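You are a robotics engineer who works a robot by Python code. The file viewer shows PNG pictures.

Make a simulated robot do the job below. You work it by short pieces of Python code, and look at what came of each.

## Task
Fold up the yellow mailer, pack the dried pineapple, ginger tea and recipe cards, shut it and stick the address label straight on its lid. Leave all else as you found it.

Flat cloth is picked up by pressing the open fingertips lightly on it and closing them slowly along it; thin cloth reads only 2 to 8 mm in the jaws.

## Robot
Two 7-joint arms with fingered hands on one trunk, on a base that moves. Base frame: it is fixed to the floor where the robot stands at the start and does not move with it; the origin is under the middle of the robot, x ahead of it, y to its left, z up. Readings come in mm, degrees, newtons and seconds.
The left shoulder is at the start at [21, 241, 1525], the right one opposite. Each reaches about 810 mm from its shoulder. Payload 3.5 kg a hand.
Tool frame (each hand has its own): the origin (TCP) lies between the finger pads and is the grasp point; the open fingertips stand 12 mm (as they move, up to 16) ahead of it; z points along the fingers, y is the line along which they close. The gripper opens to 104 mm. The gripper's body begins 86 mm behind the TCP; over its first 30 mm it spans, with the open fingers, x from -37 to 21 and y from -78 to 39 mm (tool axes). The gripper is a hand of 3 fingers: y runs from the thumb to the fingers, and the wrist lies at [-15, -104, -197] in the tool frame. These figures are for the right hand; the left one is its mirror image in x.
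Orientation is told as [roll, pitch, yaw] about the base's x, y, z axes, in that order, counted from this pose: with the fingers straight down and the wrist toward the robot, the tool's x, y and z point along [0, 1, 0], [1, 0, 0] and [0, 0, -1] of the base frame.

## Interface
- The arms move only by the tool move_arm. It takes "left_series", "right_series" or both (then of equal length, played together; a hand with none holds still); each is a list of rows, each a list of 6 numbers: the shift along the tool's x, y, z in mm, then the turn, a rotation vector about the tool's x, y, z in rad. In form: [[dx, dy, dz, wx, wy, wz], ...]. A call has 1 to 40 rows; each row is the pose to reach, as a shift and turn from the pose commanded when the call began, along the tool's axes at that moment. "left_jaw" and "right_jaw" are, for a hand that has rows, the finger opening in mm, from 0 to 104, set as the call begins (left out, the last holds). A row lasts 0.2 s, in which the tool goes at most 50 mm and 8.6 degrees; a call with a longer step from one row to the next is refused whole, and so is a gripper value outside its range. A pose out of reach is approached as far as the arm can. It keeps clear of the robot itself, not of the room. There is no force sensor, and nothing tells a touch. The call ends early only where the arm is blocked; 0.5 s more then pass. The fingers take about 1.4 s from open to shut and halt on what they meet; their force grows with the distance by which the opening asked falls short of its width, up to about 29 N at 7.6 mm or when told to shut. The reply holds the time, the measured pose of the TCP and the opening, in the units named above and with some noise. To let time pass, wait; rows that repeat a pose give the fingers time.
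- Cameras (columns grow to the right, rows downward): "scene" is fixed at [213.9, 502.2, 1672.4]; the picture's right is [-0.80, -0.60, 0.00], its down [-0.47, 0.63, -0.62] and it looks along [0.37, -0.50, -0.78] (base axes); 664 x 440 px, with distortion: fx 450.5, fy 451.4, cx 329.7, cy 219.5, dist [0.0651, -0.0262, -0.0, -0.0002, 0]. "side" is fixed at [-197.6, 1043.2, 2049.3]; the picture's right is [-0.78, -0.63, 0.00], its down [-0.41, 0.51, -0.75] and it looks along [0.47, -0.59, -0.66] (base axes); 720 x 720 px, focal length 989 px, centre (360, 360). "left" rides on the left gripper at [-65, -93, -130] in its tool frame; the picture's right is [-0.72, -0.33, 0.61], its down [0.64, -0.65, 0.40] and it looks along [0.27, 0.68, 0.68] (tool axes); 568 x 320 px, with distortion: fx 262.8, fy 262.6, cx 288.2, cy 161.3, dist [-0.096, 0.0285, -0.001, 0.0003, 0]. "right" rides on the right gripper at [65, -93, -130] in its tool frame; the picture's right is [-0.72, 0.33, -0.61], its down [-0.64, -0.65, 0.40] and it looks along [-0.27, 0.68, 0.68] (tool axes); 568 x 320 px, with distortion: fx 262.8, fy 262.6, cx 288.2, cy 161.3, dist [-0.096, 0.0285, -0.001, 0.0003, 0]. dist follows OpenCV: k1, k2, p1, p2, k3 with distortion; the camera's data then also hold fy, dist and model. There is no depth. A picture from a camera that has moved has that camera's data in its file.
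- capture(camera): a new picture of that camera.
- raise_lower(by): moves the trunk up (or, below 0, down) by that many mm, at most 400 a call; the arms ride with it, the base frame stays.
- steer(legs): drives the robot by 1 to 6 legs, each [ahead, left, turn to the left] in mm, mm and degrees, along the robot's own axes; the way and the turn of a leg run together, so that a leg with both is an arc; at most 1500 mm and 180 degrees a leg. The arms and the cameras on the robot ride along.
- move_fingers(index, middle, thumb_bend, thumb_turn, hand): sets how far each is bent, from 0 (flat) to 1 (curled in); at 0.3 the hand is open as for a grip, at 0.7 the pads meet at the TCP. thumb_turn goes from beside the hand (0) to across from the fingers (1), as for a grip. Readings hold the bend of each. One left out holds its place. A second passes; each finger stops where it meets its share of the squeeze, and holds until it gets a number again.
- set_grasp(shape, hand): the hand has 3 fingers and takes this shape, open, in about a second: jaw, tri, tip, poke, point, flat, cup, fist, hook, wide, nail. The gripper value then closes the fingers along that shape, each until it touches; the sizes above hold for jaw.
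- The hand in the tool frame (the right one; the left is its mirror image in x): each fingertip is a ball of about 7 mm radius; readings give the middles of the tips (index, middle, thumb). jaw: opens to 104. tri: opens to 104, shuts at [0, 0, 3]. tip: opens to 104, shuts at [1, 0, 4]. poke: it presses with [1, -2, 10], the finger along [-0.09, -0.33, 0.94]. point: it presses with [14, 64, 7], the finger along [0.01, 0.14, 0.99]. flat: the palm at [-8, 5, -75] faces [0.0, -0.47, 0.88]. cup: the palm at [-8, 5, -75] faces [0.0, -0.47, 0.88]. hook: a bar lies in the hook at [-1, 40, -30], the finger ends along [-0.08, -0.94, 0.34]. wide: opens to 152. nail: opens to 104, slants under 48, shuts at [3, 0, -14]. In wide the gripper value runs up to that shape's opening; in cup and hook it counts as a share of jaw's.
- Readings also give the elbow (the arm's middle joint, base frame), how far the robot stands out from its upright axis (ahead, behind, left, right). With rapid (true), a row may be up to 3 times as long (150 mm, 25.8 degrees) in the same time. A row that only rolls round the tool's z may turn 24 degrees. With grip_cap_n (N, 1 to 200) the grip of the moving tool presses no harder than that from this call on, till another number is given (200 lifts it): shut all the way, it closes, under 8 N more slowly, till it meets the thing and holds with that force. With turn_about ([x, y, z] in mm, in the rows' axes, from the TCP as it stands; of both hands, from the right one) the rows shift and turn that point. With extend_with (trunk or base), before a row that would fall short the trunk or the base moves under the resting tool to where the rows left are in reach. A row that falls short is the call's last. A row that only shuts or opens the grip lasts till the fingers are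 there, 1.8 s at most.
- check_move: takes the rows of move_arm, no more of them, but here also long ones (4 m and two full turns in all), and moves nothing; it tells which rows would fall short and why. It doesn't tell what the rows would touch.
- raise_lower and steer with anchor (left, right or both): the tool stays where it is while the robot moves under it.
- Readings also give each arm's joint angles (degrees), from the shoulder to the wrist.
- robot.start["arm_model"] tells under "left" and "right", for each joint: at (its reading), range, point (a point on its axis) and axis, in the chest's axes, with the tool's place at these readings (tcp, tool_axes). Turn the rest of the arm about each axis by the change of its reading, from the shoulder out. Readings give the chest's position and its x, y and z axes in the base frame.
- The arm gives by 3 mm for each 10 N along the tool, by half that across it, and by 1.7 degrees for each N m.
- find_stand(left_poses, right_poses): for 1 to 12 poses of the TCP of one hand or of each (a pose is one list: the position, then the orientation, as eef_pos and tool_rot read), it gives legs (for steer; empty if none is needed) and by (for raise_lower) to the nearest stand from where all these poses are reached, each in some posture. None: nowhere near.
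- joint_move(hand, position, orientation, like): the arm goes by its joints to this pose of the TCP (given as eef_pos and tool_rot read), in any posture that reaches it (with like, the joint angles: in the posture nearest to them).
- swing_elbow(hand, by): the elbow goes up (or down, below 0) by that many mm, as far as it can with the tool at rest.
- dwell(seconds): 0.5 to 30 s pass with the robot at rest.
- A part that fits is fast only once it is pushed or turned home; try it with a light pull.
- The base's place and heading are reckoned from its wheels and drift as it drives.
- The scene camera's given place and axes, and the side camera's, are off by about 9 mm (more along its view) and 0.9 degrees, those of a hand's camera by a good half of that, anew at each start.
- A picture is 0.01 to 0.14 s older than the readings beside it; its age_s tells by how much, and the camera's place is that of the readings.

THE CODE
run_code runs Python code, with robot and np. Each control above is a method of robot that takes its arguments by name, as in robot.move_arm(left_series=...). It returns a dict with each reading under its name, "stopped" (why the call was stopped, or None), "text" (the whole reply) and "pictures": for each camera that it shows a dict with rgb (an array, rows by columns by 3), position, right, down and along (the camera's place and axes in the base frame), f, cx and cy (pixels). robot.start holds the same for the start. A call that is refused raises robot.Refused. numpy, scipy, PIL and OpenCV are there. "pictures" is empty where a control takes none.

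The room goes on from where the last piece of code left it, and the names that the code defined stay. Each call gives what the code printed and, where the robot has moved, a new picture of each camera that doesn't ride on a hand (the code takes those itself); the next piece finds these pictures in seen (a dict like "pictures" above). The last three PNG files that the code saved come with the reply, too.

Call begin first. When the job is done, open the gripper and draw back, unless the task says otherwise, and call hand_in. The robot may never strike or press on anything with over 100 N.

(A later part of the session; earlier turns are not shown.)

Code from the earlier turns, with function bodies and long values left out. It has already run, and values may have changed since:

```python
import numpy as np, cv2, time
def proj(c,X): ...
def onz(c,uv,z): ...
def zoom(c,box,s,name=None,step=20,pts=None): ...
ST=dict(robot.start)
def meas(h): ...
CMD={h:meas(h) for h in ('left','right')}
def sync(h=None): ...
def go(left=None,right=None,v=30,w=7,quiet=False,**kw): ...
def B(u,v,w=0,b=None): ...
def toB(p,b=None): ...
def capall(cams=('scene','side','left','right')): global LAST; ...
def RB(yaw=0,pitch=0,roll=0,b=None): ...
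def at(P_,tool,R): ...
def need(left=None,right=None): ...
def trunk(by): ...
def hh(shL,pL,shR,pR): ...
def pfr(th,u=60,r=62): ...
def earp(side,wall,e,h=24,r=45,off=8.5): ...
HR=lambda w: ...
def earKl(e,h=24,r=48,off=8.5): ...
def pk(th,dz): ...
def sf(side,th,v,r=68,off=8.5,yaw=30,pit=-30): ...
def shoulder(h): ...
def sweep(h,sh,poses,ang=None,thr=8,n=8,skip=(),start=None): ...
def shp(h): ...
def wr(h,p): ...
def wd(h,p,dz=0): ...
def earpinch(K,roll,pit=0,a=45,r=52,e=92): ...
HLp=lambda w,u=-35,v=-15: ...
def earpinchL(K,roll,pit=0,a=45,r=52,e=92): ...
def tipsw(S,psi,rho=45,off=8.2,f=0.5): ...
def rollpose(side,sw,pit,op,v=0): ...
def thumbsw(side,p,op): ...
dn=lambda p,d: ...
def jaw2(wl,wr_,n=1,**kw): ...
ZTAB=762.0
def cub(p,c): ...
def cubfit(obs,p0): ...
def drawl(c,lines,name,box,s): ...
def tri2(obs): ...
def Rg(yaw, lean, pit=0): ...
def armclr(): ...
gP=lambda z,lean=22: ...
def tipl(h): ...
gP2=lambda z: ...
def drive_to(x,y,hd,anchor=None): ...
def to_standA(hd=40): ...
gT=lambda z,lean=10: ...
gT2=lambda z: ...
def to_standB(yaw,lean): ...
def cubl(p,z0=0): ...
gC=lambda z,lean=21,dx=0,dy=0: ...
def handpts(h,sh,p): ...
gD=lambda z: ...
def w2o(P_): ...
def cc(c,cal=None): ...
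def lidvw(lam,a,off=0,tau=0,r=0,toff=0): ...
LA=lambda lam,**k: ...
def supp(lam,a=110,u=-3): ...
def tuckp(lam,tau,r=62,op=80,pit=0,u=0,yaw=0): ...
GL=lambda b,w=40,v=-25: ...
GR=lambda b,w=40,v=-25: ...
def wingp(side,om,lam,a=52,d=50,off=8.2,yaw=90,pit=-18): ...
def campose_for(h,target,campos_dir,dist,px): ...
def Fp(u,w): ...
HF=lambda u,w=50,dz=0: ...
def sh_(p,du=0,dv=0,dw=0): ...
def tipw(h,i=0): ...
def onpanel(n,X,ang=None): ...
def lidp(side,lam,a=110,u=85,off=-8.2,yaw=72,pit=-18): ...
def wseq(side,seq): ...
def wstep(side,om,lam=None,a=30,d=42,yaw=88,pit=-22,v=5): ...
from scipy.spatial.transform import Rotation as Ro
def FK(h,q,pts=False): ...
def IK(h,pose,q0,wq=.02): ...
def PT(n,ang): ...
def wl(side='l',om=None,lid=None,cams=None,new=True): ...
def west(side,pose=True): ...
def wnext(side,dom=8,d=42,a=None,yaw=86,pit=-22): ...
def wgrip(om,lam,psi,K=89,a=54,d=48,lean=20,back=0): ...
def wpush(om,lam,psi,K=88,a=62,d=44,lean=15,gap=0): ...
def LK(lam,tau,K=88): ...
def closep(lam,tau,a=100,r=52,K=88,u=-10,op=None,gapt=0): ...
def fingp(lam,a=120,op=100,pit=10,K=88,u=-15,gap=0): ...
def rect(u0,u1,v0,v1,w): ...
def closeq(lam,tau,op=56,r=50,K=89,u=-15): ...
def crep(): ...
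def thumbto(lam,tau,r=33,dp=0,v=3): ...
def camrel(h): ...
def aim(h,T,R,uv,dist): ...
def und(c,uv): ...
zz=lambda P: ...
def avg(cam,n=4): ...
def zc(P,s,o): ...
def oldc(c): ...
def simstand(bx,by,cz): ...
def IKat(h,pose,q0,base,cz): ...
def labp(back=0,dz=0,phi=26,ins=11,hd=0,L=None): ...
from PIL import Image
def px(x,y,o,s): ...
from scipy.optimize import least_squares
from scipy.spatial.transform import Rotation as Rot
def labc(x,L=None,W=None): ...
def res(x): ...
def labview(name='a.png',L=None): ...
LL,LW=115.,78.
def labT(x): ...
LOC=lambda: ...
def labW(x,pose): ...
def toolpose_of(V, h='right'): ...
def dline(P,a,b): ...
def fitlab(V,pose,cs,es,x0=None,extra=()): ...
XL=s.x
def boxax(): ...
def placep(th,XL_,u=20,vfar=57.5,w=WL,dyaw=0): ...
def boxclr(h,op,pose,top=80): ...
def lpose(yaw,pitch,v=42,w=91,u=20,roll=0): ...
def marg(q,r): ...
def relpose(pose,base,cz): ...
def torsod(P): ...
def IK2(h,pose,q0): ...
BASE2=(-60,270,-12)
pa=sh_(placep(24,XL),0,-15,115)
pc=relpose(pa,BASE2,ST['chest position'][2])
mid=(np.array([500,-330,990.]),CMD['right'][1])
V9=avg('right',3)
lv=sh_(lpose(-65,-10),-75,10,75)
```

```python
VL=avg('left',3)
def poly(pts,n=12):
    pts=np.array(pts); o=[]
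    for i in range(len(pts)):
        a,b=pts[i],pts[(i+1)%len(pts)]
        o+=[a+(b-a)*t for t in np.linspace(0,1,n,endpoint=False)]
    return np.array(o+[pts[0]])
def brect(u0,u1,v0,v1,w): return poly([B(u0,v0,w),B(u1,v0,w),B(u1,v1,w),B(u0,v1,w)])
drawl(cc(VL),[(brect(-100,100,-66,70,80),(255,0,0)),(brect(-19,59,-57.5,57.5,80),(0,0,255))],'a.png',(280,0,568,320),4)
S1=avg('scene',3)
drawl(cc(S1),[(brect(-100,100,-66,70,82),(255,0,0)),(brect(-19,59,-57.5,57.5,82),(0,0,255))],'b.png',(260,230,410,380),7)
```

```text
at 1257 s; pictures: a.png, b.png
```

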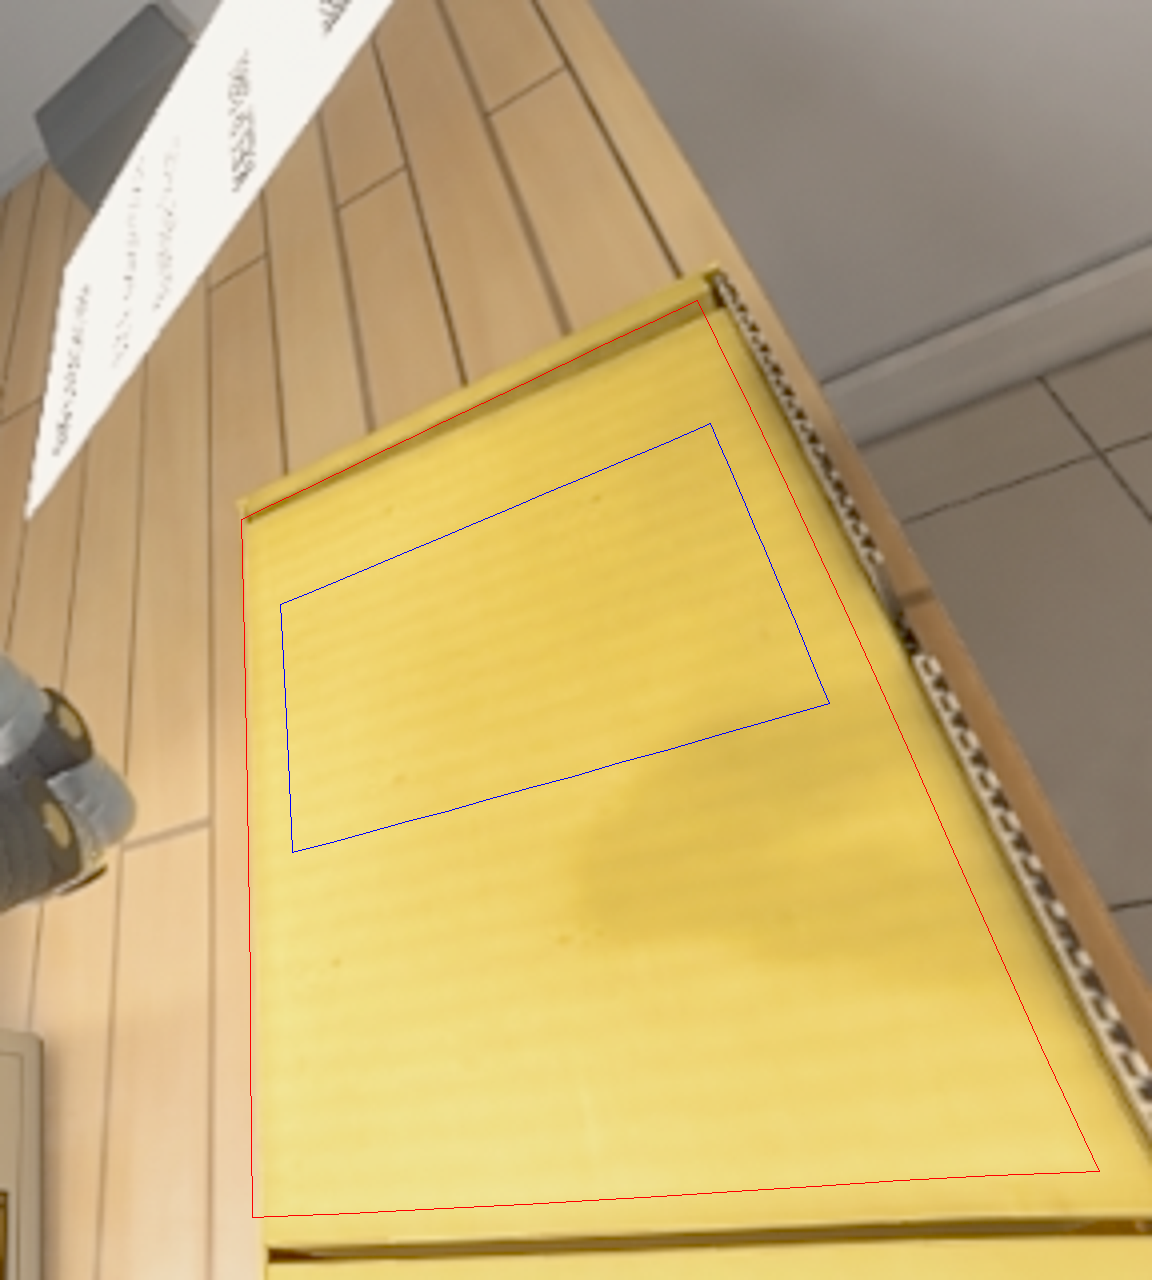

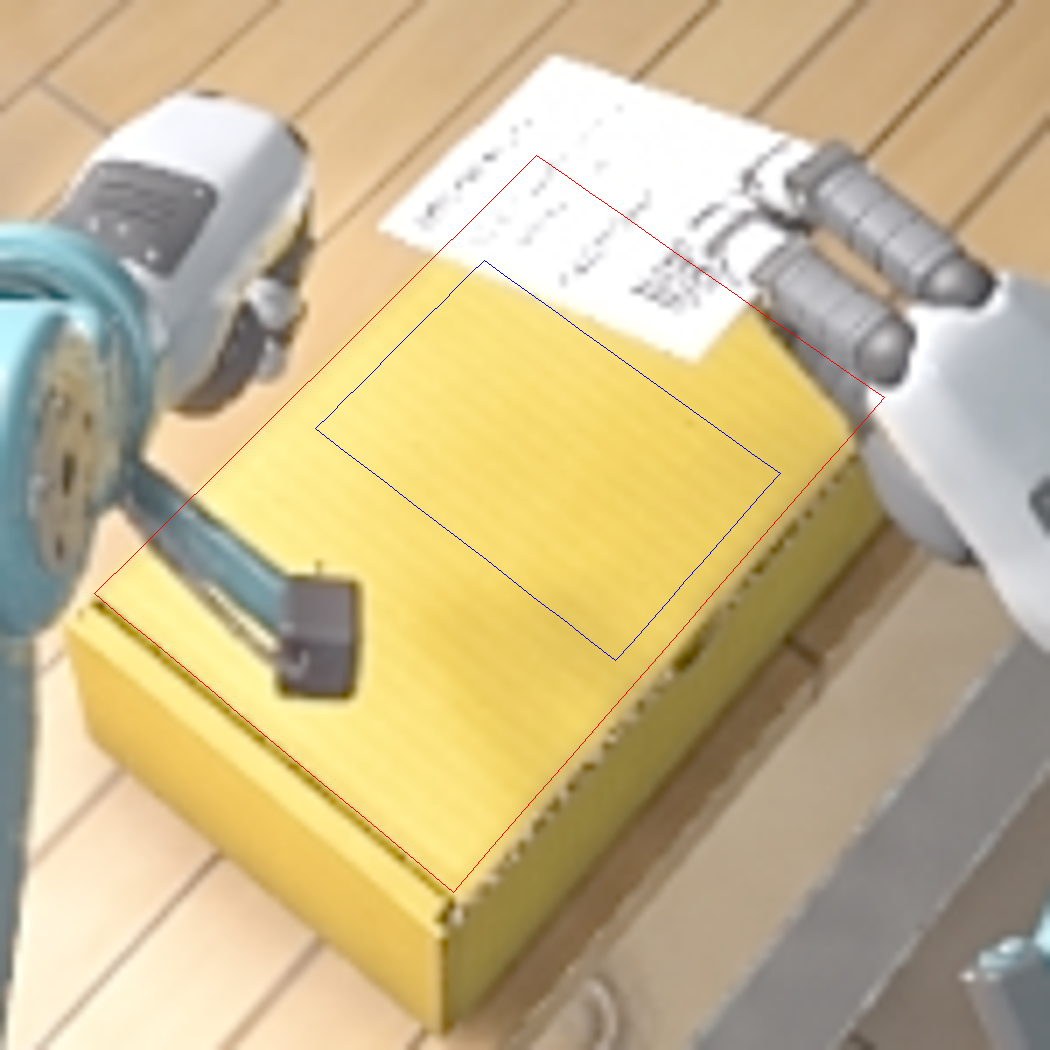

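```python
o=(280,0)
pts={'hingeR':(241,520),'hingeM':(252,880),'hingeL':(265,1240),'lidRrear':(250,523),'lidRmid':(490,410),'lidRfront':(728,312),
 'front1':(770,380),'front2':(905,660),'front3':(1140,1130),'gapLrear':(270,1246),'gapLmid':(700,1232),'gapLfront':(1140,1214),
 'wallRrear':(237,502),'wallRfront':(716,263),'notch':(892,605),'fo1':(800,400),'fo2':(1150,1070)}
for w in (78,81,84):
    print(w,{k:tuple(toB(onz(cc(VL),px(*v,o,4),ZTAB+w))[:2].round(1)) for k,v in pts.items()}.__repr__().replace('np.float64',''))
```

```text
78 {'hingeR': (array([103.6,  72.2,  76.7]),), 'hingeM': (array([-21.7,  71.1,  76.7]),), 'hingeL': (array([-103.9,   69. ,   76.7]),), 'lidRrear': (array([100.4,  68.9,  76.7]),), 'lidRmid': (array([ 99.9, -10. ,  76.7]),), 'lidRfront': (array([ 94.9, -70.9,  76.7]),), 'front1': (array([ 67.6, -72.2,  76.7]),), 'front2': (array([-12.7, -71.5,  76.7]),), 'front3': (array([-94.5, -72.3,  76.7]),), 'gapLrear': (array([-105. ,   67.8,   76.7]),), 'gapLmid': (array([-105.2,  -13.6,   76.7]),), 'gapLfront': (array([-104.7,  -68.1,   76.7]),), 'wallRrear': (array([112.5,  73.5,  76.7]),), 'wallRfront': (array([113.8, -73.6,  76.7]),), 'notch': (array([ -0.4, -73.5,  76.7]),), 'fo1': (array([ 58.1, -75.5,  76.7]),), 'fo2': (array([-86.9, -76.4,  76.7]),)}
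81 {'hingeR': (array([100.1,  70.3,  79.7]),), 'hingeM': (array([-23.3,  69.3,  79.7]),), 'hingeL': (array([-104.3,   67.1,   79.7]),), 'lidRrear': (array([97. , 67. , 79.7]),), 'lidRmid': (array([ 96.5, -10.7,  79.7]),), 'lidRfront': (array([ 91.5, -70.8,  79.7]),), 'front1': (array([ 64.6, -72. ,  79.7]),), 'front2': (array([-14.5, -71.3,  79.7]),), 'front3': (array([-95.1, -72.1,  79.7]),), 'gapLrear': (array([-105.5,   66. ,   79.7]),), 'gapLmid': (array([-105.6,  -14.3,   79.7]),), 'gapLfront': (array([-105.2,  -68. ,   79.7]),), 'wallRrear': (array([108.9,  71.6,  79.7]),), 'wallRfront': (array([110.2, -73.4,  79.7]),), 'notch': (array([ -2.4, -73.3,  79.7]),), 'fo1': (array([ 55.3, -75.3,  79.7]),), 'fo2': (array([-87.6, -76.1,  79.7]),)}
84 {'hingeR': (array([96.7, 68.4, 82.7]),), 'hingeM': (array([-24.9,  67.4,  82.7]),), 'hingeL': (array([-104.8,   65.3,   82.7]),), 'lidRrear': (array([93.6, 65.2, 82.7]),), 'lidRmid': (array([ 93.2, -11.4,  82.7]),), 'lidRfront': (array([ 88.2, -70.6,  82.7]),), 'front1': (array([ 61.7, -71.8,  82.7]),), 'front2': (array([-16.3, -71.1,  82.7]),), 'front3': (array([-95.7, -71.9,  82.7]),), 'gapLrear': (array([-105.9,   64.2,   82.7]),), 'gapLmid': (array([-106.1,  -14.9,   82.7]),), 'gapLfront': (array([-105.6,  -67.8,   82.7]),), 'wallRrear': (array([105.4,  69.7,  82.7]),), 'wallRfront': (array([106.7, -73.2,  82.7]),), 'notch': (array([ -4.3, -73.1,  82.7]),), 'fo1': (array([ 52.5, -75.1,  82.7]),), 'fo2': (array([-88.3, -75.9,  82.7]),)}
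at 1257 s; pictures: none, as the robot has not moved
```

```python
WL=77.5
pp=placep(20,XL,u=18,vfar=57,w=WL+15,dyaw=0.3)
print(boxclr('right',0,pp),hh(0,CMD['left'],0,pp))
go(right=[sh_(pp,0,-5,35),pp],v=15,w=4)
print(ST['right_joint angles'],ST['right_elbow'],ST['right_fingertips'])
VL=avg('left',3); VR=avg('right',3); MR=meas('right')
C=labW(XL,MR)
drawl(cc(VL),[(poly(C),(255,0,0)),(brect(-21,57,-58,57,77),(0,0,255))],'a.png',(310,40,530,240),5)
drawl(cc(VR),[(poly(C),(255,0,0))],'b.png',(130,130,330,290),6)
```

```text
([('thu1', 26.0), ('thu0', 27.0), ('thu2', 28.5), ('thuT', 35.0)], (np.str_('camT'), 90.7)) (92, 'ind2', 'ind2')
right [430.  115.2 893.5] [-28.6 -74.7  13.8] err [-0.3 -1.8  0.8] [0. 0. 0.] w 0.1
[16.9, 13.0, -55.2, 96.4, -104.5, -56.8, 98.3] [5.4, -38.4, 868.0] [[6.1, 4.1, 3.8], [-11.2, 5.2, 2.7], [-0.1, -7.2, 3.2]]
at 1262 s; pictures: scene, side, a.png, b.png
```

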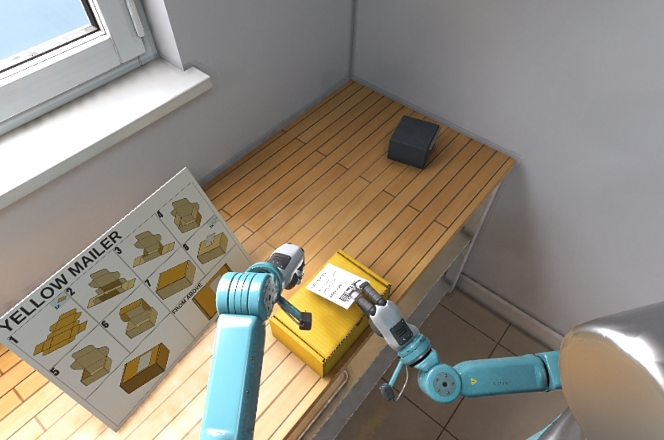

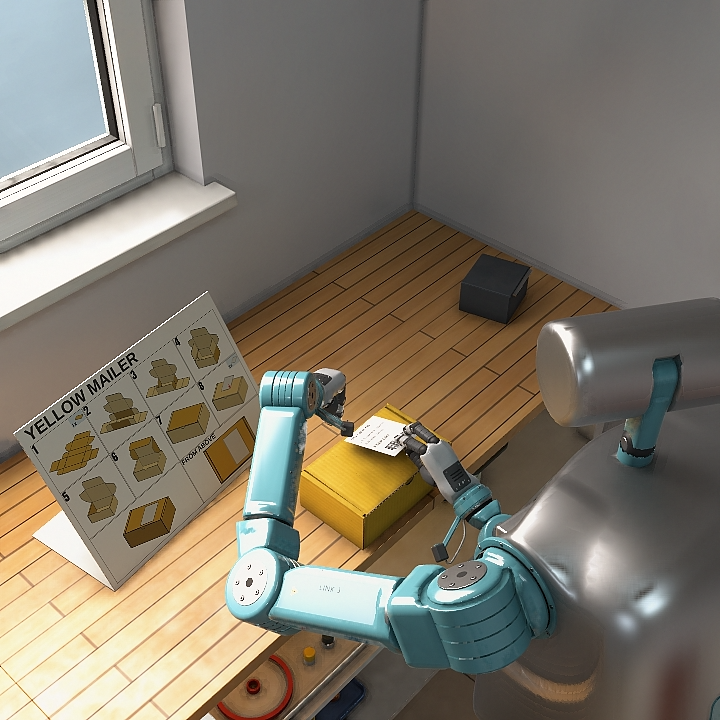

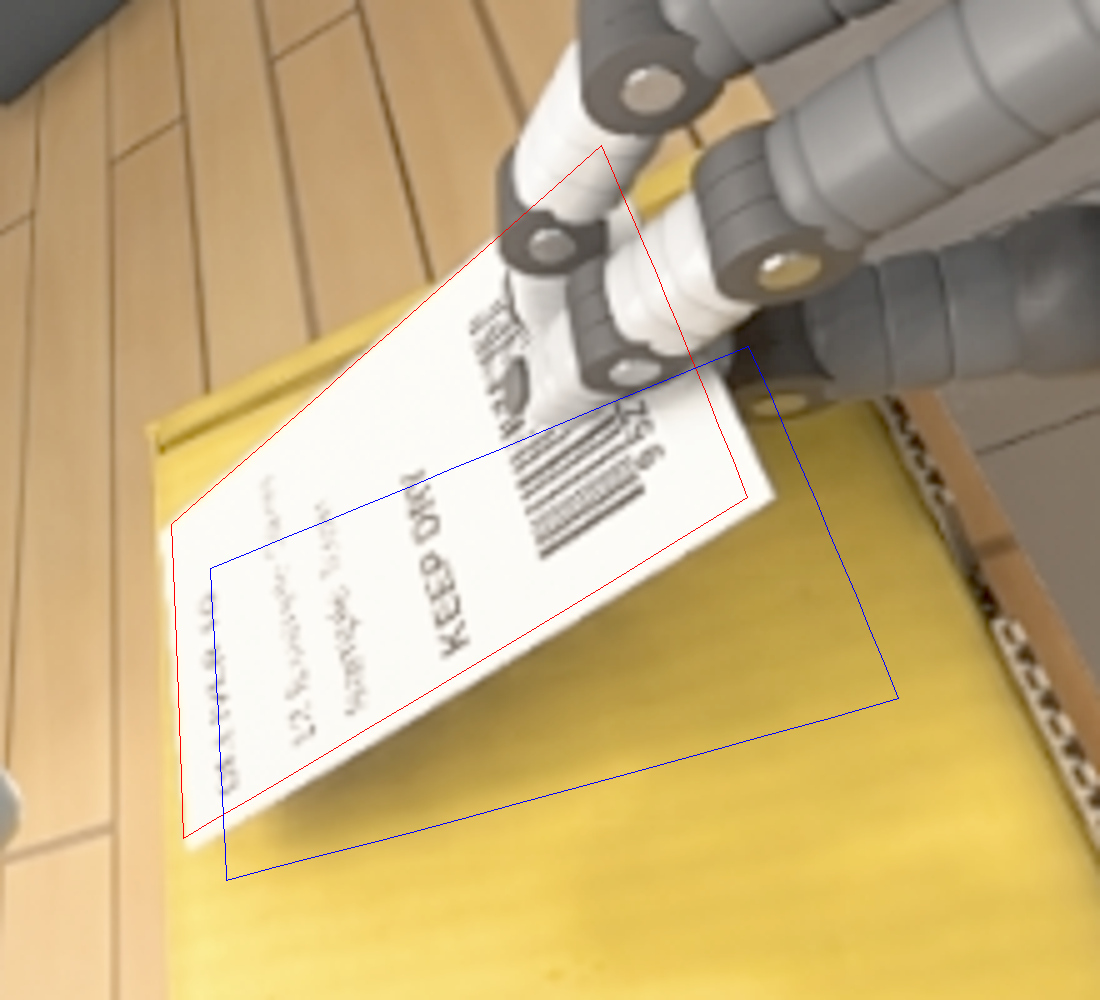

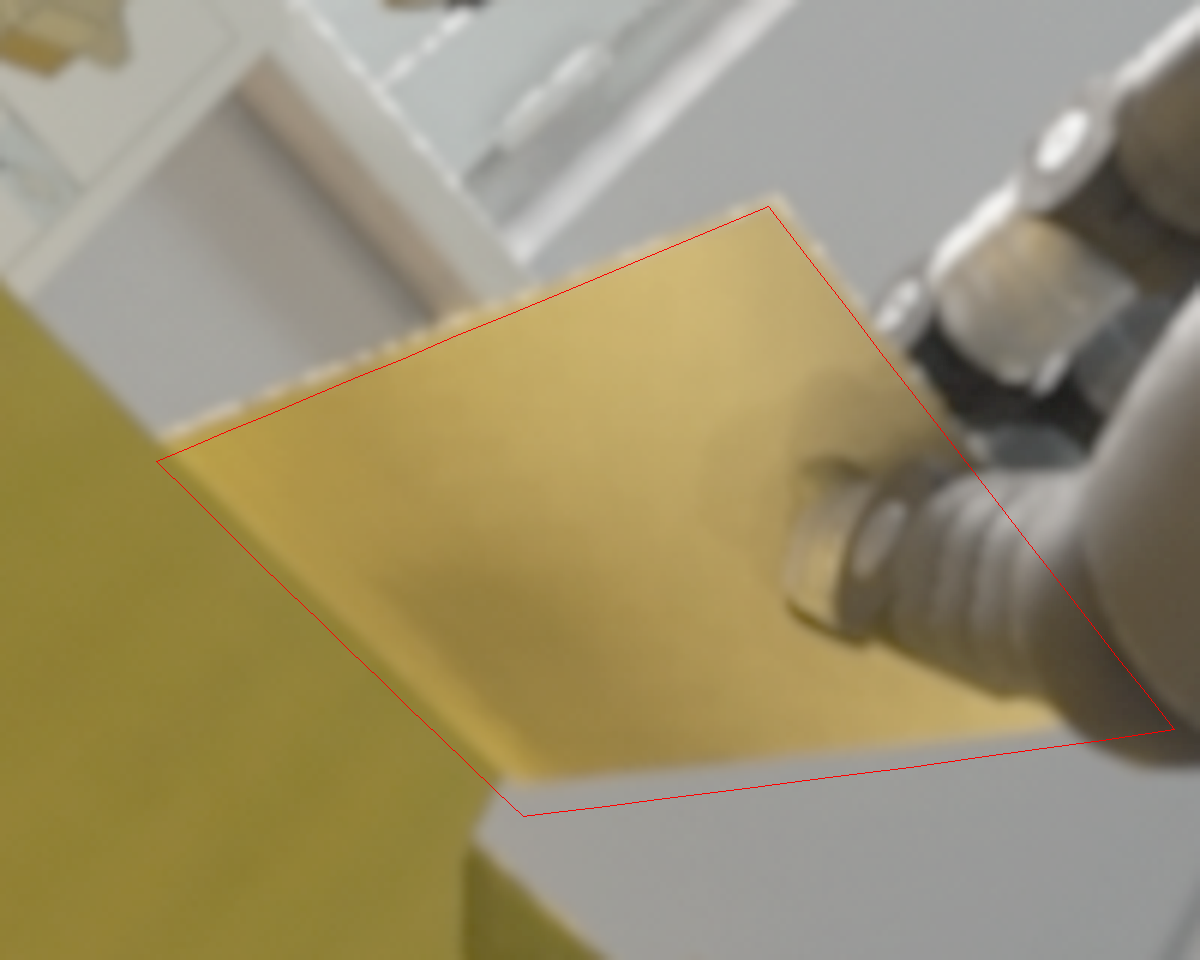

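```python
def labBox(x,L=None,W=None):
    # x: far-edge mid (u,v,w), yaw(ccw), tilt, roll
    L=LL if L is None else L; W=LW if W is None else W
    eu,ev,ew=boxax()
    R_=np.array([ev,-eu,ew]).T@Rot.from_euler('ZYX',[x[3],x[4],x[5]],degrees=True).as_matrix()
    loc=np.array([[0,W/2,0],[0,-W/2,0],[-L,-W/2,0],[-L,W/2,0]])
    return B(*x[:3])+loc@R_.T
def fitB(obs,x0=(18,57,92,0,20,0),size=False,pri=None):
    def res(x):
        C=labBox(x,*(x[6:8] if size else (None,None))); r=[]
        for c,cs,es,w in obs:
            P=proj(c,C)
            for i,uv in cs.items(): r+=list(w*(P[i]-uv))
            for (i,j),uv in es:
                E=proj(c,C[i]+np.linspace(0,1,21)[:,None]*(C[j]-C[i])); k=min(np.argmin(np.linalg.norm(E-uv,axis=1)),19)
                r.append(w*dline(uv,E[k],E[k+1]))
        if pri: r+=[(x[i]-v)/s_ for i,(v,s_) in pri.items()]
        return np.array(r)
    return least_squares(res,list(x0)+([LL,LW] if size else []))
o=(310,40)
oL=(cc(VL),{0:px(187,852,o,5),1:px(160,535,o,5),3:px(776,497,o,5)},[((2,3),px(722,372,o,5)),((1,2),px(495,237,o,5))],1)
o=(130,130)
oR=(cc(VR),{0:px(158,440,o,6),1:px(533,782,o,6),3:px(779,196,o,6)},[((2,3),px(980,455,o,6)),((1,2),px(1055,725,o,6))],1)
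for nm,ob,sz in (('L',[oL],False),('R',[oR],False),('LR',[oL,oR],False),('LRs',[oL,oR],True)):
    s=fitB(ob,size=sz); print(nm,s.x.round(1),s.fun.round(1))
```

```text
L [14.5 55.6 97.1  2.  18.8 -0.9] [-0.1  0.3  0.1 -0.5  0.4 -0.3  0.6  0.2]
R [17.3 55.7 96.4  1.1 18.9 -2. ] [ 0.1 -0.2 -0.1  0.2 -0.2  0.2  0.3 -0. ]
LR [16.4 55.6 96.2  1.5 18.8 -1.7] [ 0.5 -0.9  0.4 -1.7  0.2 -0.1  0.6 -0.3 -0.6 -0.9 -1.  -0.1 -0.3  0.1
 -0.   0.2]
LRs [ 16.6  56.2  96.1   1.3  18.8  -1.7 115.8  77.6] [-0.1 -1.1  0.2 -1.5  0.4 -0.2  0.4  0.  -0.7 -0.4 -1.3 -0.1 -0.2  0.1
  0.2 -0.1]
at 1262 s; pictures: none, as the robot has not moved
```

```python
def labframe(x):
    eu,ev,ew=boxax()
    R_=np.array([ev,-eu,ew]).T@Rot.from_euler('ZYX',[x[3],x[4],x[5]],degrees=True).as_matrix()
    return B(*x[:3]),R_
def corrpose(xnow,xgoal,pose=None):
    pose=CMD['right'] if pose is None else pose
    p0,R0=labframe(xnow); p1,R1=labframe(xgoal)
    D=R1@R0.T
    return p1+D@(pose[0]-p0),D@pose[1]
pp=corrpose([15,55.6,96.5,1.7,18.8,-1.4],[18,57,82,0.3,18.8,0])
print(boxclr('right',0,pp))
go(right=[pp],v=6,w=2)
VL=avg('left',3); VR=avg('right',3); MR=meas('right')
C=labBox([18,57,82,0.3,18.8,0])
drawl(cc(VL),[(poly(C),(255,0,0)),(brect(-21,57,-58,57,77),(0,0,255))],'a.png',(310,40,530,240),5)
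drawl(cc(VR),[(poly(C),(255,0,0))],'b.png',(130,130,330,290),6)
```

```text
([('thu1', 11.6), ('thu2', 14.1), ('thu0', 15.0), ('thuT', 20.5)], (np.str_('camT'), 81.2))
right [429.7 114.9 877.5] [-23.7 -75.3   7.4] err [-2.  -1.4 -0.8] [ 0.  -0.3  0.2] w 0.1
at 1266 s; pictures: scene, side, a.png, b.png
```

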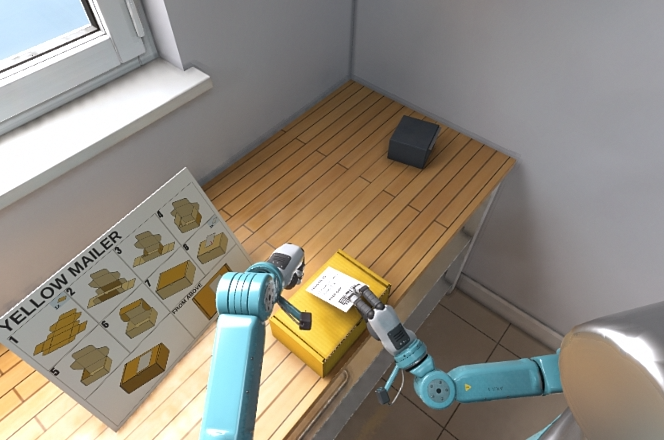

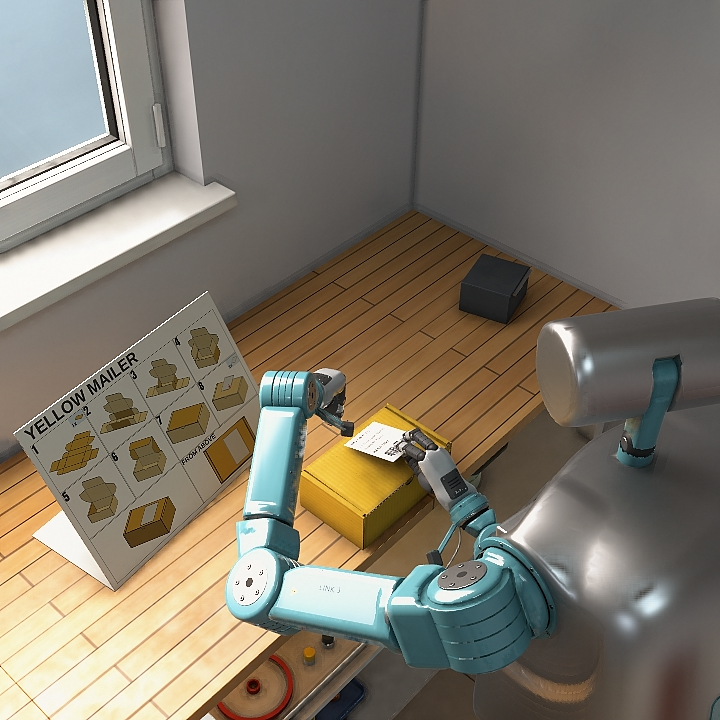

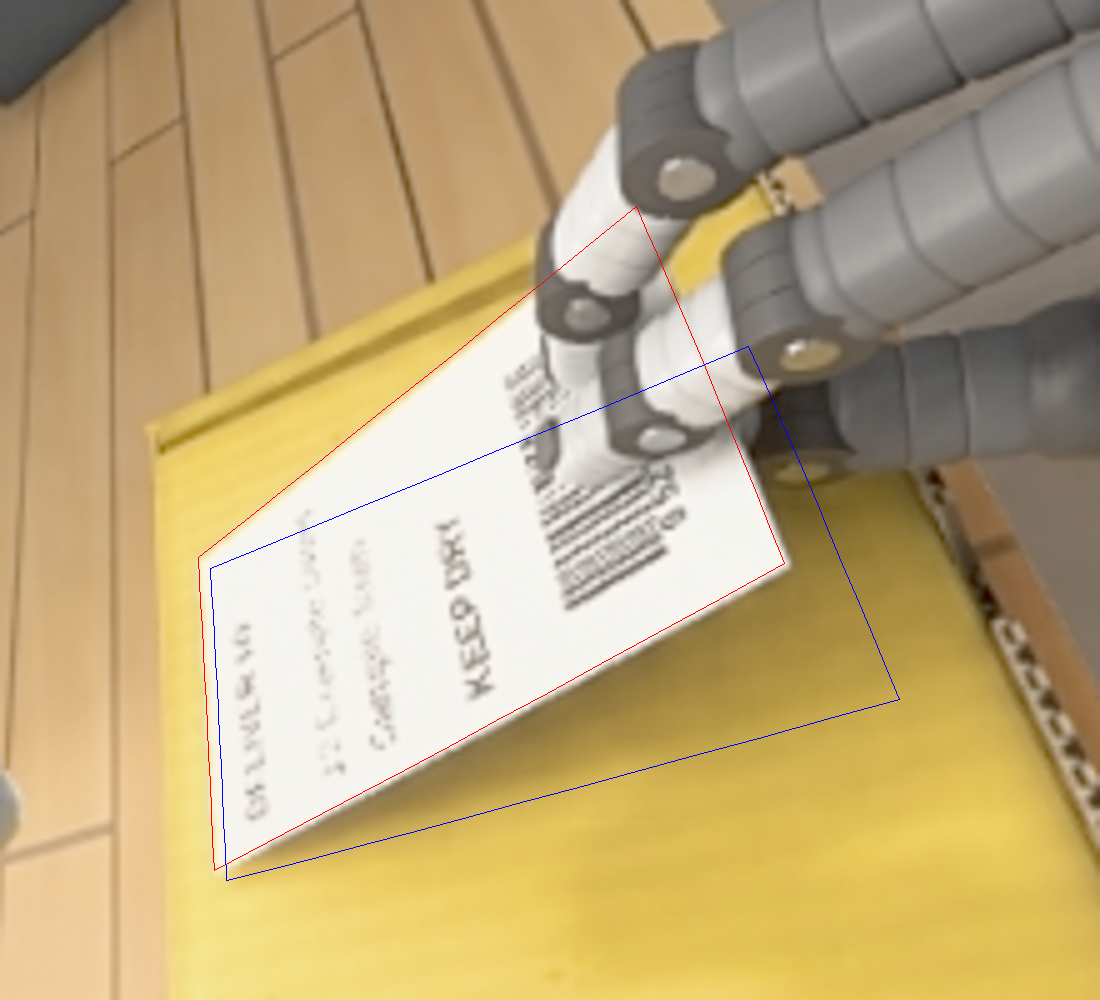

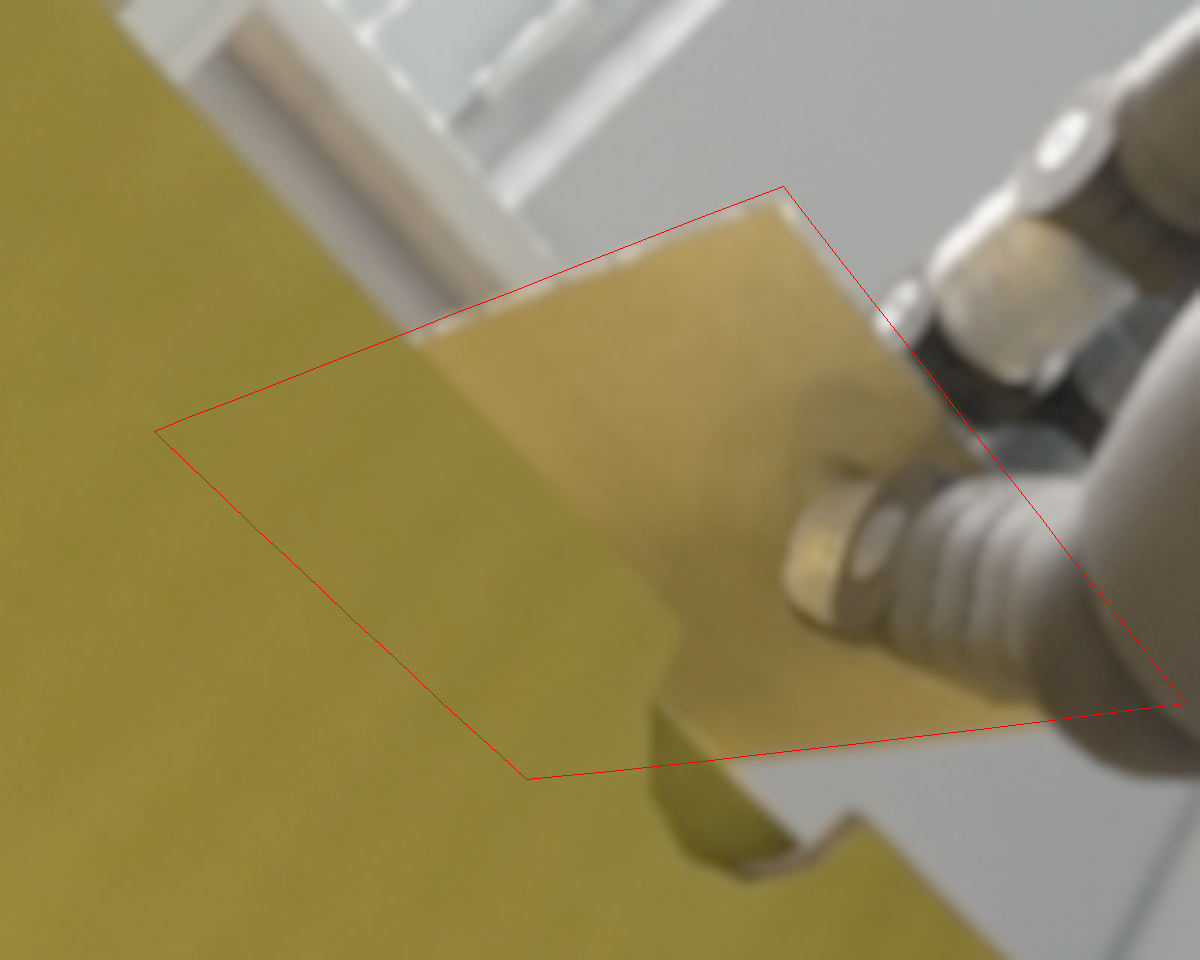

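```python
from scipy.ndimage import map_coordinates, gaussian_filter
def edgepts(V,C,edges,fun,half=4,sign=-1,thr=12,n=25,ok=None):
    c=cc(V); im=gaussian_filter(fun(V['rgb'].astype(float)),0.6); out=[]
    ctr=proj(c,C.mean(0)[None])[0]
    for (i,j,t0,t1) in edges:
        for t in np.linspace(t0,t1,n):
            P=C[i]+t*(C[j]-C[i]); a=proj(c,np.array([P,P+0.02*(C[j]-C[i])]))
            d=a[1]-a[0]; d/=np.linalg.norm(d); nn=np.array([-d[1],d[0]])
            if (a[0]-ctr)@nn<0: nn=-nn
            s_=np.arange(-half,half+.01,0.25); Q=a[0]+s_[:,None]*nn
            if Q.min()<1 or Q[:,0].max()>im.shape[1]-2 or Q[:,1].max()>im.shape[0]-2: continue
            pr=map_coordinates(im,[Q[:,1],Q[:,0]],order=1); g=sign*np.gradient(pr,0.25)
            k=int(np.argmax(g))
            if g[k]<thr or k<3 or k>len(g)-4: continue
            w_=np.maximum(g[max(k-5,0):k+6]-0.4*g[k],0); sk=(w_*s_[max(k-5,0):k+6]).sum()/w_.sum()
            out.append(((i,j),a[0]+sk*nn))
    return out
blue=lambda a: a[...,2]-0.8*a[...,0]
def autofit(V,x0,edges=((0,1,.05,.95),(1,2,.05,.6),(3,0,.05,.95),(2,3,.78,.97)),pri=None,size=False,half=4):
    x=np.array(x0,float)
    for it in range(3):
        es=edgepts(V,labBox(x),edges,blue,half=half if it==0 else 2.5)
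        s=fitB([(cc(V),{},es,1)],x0=x[:6],pri=pri,size=size)
        r_=s.fun[:len(es)]; keep=np.abs(r_)<max(0.5,2.5*np.std(r_))
        s=fitB([(cc(V),{},[e for e,k in zip(es,keep) if k],1)],x0=s.x[:6],pri=pri,size=size); x=s.x[:6]
    return s.x,int(keep.sum()),float(np.std(s.fun))
x,n,sd=autofit(VL,[18,57,82,0.3,18.8,0]); print(x.round(2),n,sd)
# lid edges
LIDC=np.array([B(-104,71,77),B(100,72,77),B(98,-72,77),B(-105,-72,77)])
es=edgepts(VL,LIDC,[(0,1,.05,.95)],lambda a:a[...,2]-0.8*a[...,1],sign=1,thr=4)
H=np.array([toB(onz(cc(VL),uv,B(0,0,77)[2]))[:2] for _,uv in es]).reshape(-1,3)[:,:2] if np.ndim(toB(onz(cc(VL),es[0][1],840)))>1 else None
H=np.array([np.ravel(toB(onz(cc(VL),uv,B(0,0,77)[2])))[:2] for _,uv in es])
k=np.polyfit(H[:,0],H[:,1],1); print(len(H),'hinge',np.degrees(k[0]),k[1],np.std(H[:,1]-np.polyval(k,H[:,0])))
es=edgepts(VL,LIDC,[(3,0,.05,.95)],lambda a:a[...,1],sign=-1,thr=8)
H=np.array([np.ravel(toB(onz(cc(VL),uv,B(0,0,77)[2])))[:2] for _,uv in es])
k=np.polyfit(H[:,1],H[:,0],1); print(len(H),'left edge',-np.degrees(k[0]),k[1],np.std(H[:,0]-np.polyval(k,H[:,1])))
```

```text
[16.72 56.61 82.33  0.51 18.64  0.26] 100 0.09740053671468554
25 hinge 0.44018245570792025 70.6141745182811 0.23195615143270162
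25 left edge 0.08594655955931571 -105.05078751201663 0.08501546293413148
at 1266 s; pictures: none, as the robot has not moved
```

```python
pp=corrpose(x,[17.3,56.8,75.5,0.3,19.5,0])
print(boxclr('right',0,pp))
go(right=[pp],v=2,w=1)
VL=avg('left',3)
x,n,sd=autofit(VL,[17.3,56.8,77,0.3,19,0]); print(x.round(2),n,sd)
drawl(cc(VL),[(poly(labBox(x)),(255,0,0)),(brect(-21.5,56.5,-58,57,77),(0,0,255))],'a.png',(310,40,530,240),5)
print(ST['right_fingertips'])
```

```text
([('thu1', 6.7), ('thu2', 9.0), ('thu0', 11.7), ('thuT', 15.1)], (np.str_('camT'), 79.8))
right [432.7 115.8 872.5] [-23.6 -74.4   6.7] err [ 0.3 -0.2 -0.4] [ 0.1 -0.3 -0.3] w 0.1
[1.747e+01 5.963e+01 8.161e+01 2.100e-01 1.558e+01 2.000e-02] 100 0.10744981806590302
[[6.1, 4.1, 3.8], [-10.7, 3.8, 2.5], [1.5, -7.3, 2.9]]
at 1269 s; pictures: scene, side, a.png
```

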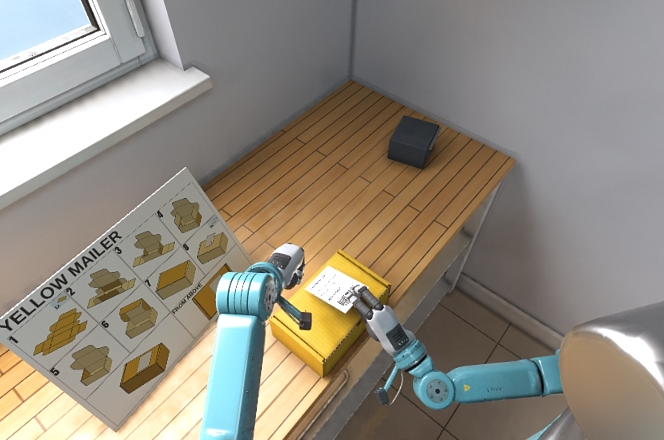

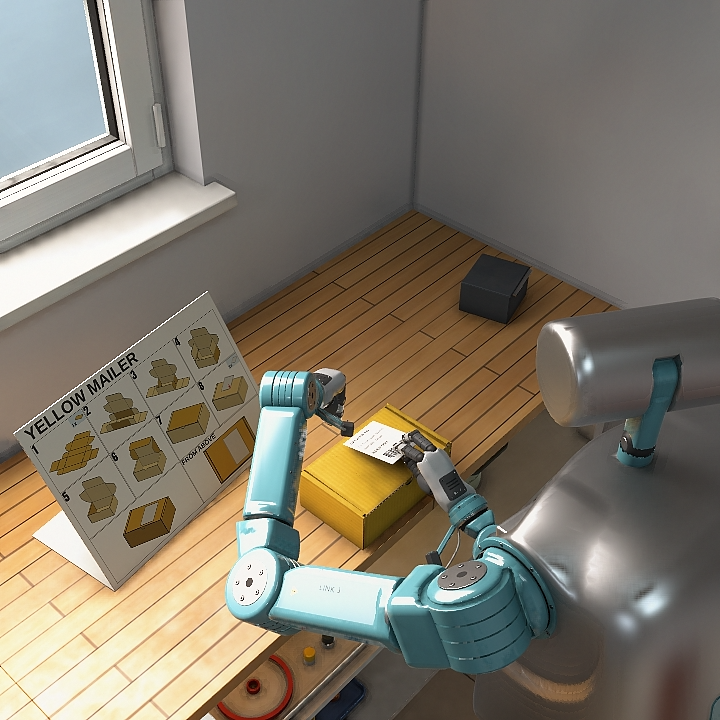

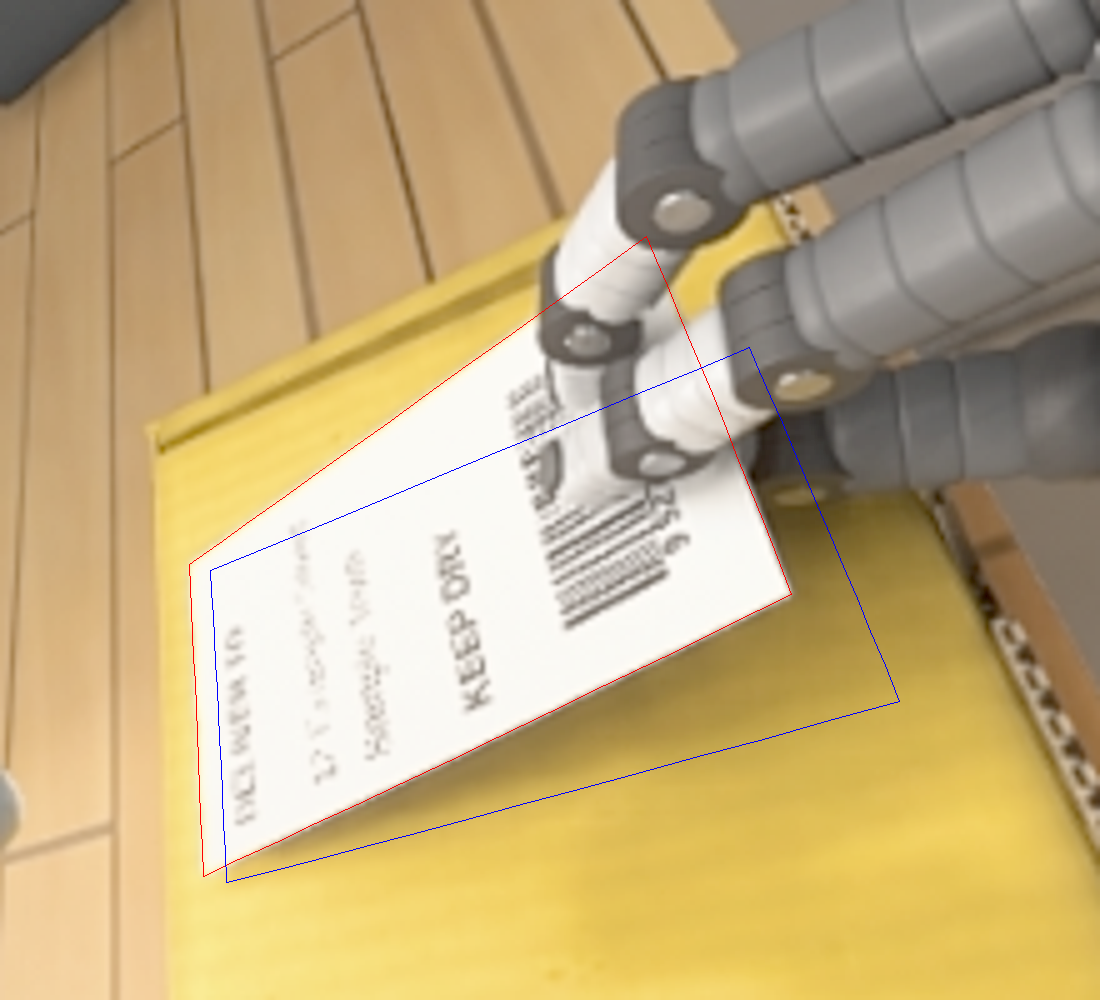

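```python
c0=CMD['right']
go(right=[sh_(c0,0,0,7),sh_(c0,-1.3,-3,7),sh_(c0,-1.3,-3.3,1.5)],v=2.5,w=1)
VL=avg('left',3)
x,n,sd=autofit(VL,[16.2,55.6,81.5,0.2,16.5,0]); print(x.round(2).tolist(),n,sd)
drawl(cc(VL),[(poly(labBox(x)),(255,0,0)),(poly([B(-23,55.4,81.3),B(55,55.4,81.3),B(55,-60,78),B(-23,-60,78)]),(0,0,255))],'a.png',(310,40,530,240),5)
print(ST['right_fingertips'])
```

```text
right [428.5 114.8 873.4] [-23.6 -74.4   6.8] err [-0.7 -2.7 -1. ] [ 0.1 -0.3 -0.2] w 0.1
[15.23, 56.32, 81.64, 1.15, 16.2, -0.0] 100 0.08497474629701242
[[6.1, 4.1, 3.8], [-10.8, 4.3, 3.1], [2.1, -6.0, 2.8]]
at 1273 s; pictures: scene, side, a.png
```

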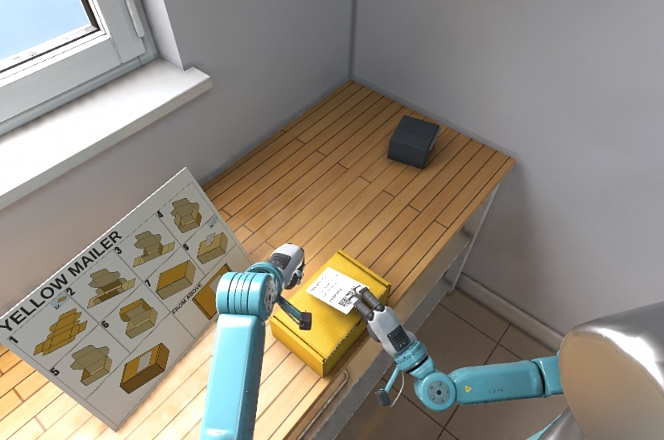

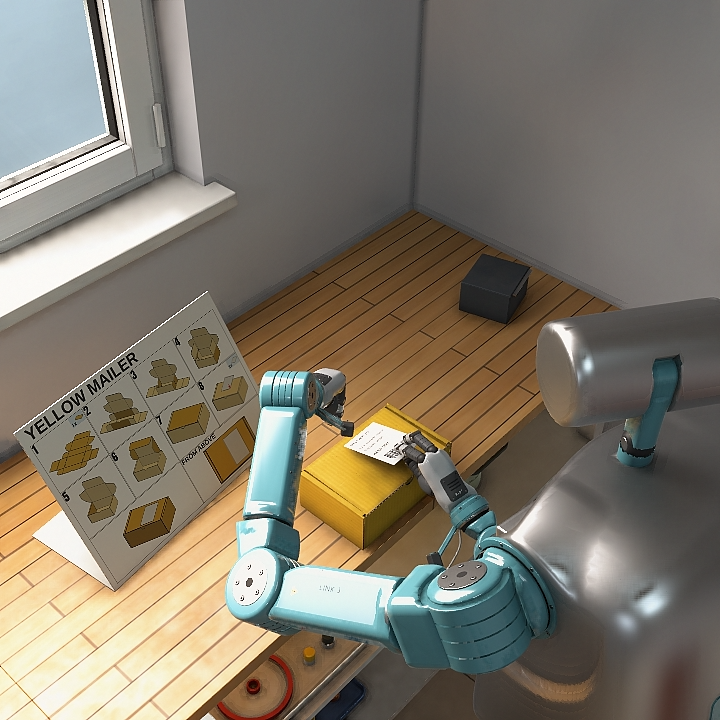

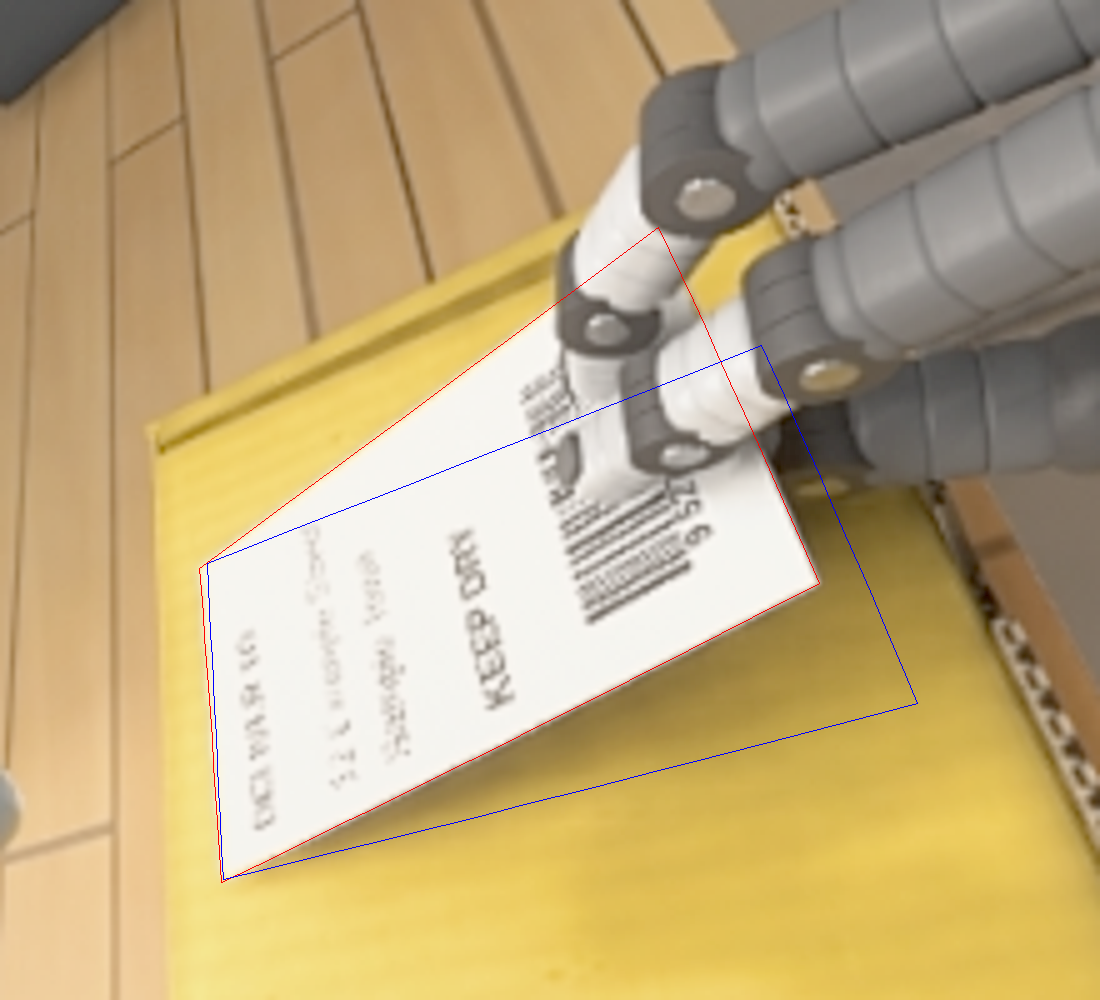

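```python
IND=np.array(ST['left_fingertips'][0])
def lidx(u,v,w,yaw=-70,pitch=-3): return at(B(u,v,w),IND,RB(yaw,pitch))
l1=lidx(15,41,100)
print(hh(0,l1,0,CMD['right']),hh(0,l1,30,CMD['right']),boxclr('left',0,lidx(15,41,92),top=81),need(left=[lidx(10,44,125),l1,lidx(15,41,86)]))
go(left=[lidx(10,44,125),l1],v=12,w=3)
print([toB(tipw('left',i)).round(1) for i in range(3)])
VL=avg('left',3)
drawl(cc(VL),[(poly(labBox(x)),(255,0,0))],'a.png',(250,20,568,320),4)
VR=avg('right',2); zoom(VR,(60,60,360,300),4,'b.png')
```

```text
(59, 'thu1', 'ind2') (54, 'thu0', 'ind2') ([('thu2', 3.2), ('mid2', 3.9), ('indT', 3.9), ('ind2', 3.9)], (np.str_('thu2'), 85.5)) True
left [516.  117.7 866.7] [ -0.1  -3.1 -73.7] err [ 0.5 -1.2 -0.2] [-0.1  0.1 -0.3] w 0.4
[array([16.1, 41.6, 99.8]), array([ 10.5,  55.9, 101.2]), array([ 12. ,  47.1, 103. ])]
at 1279 s; pictures: scene, side, a.png, b.png
```

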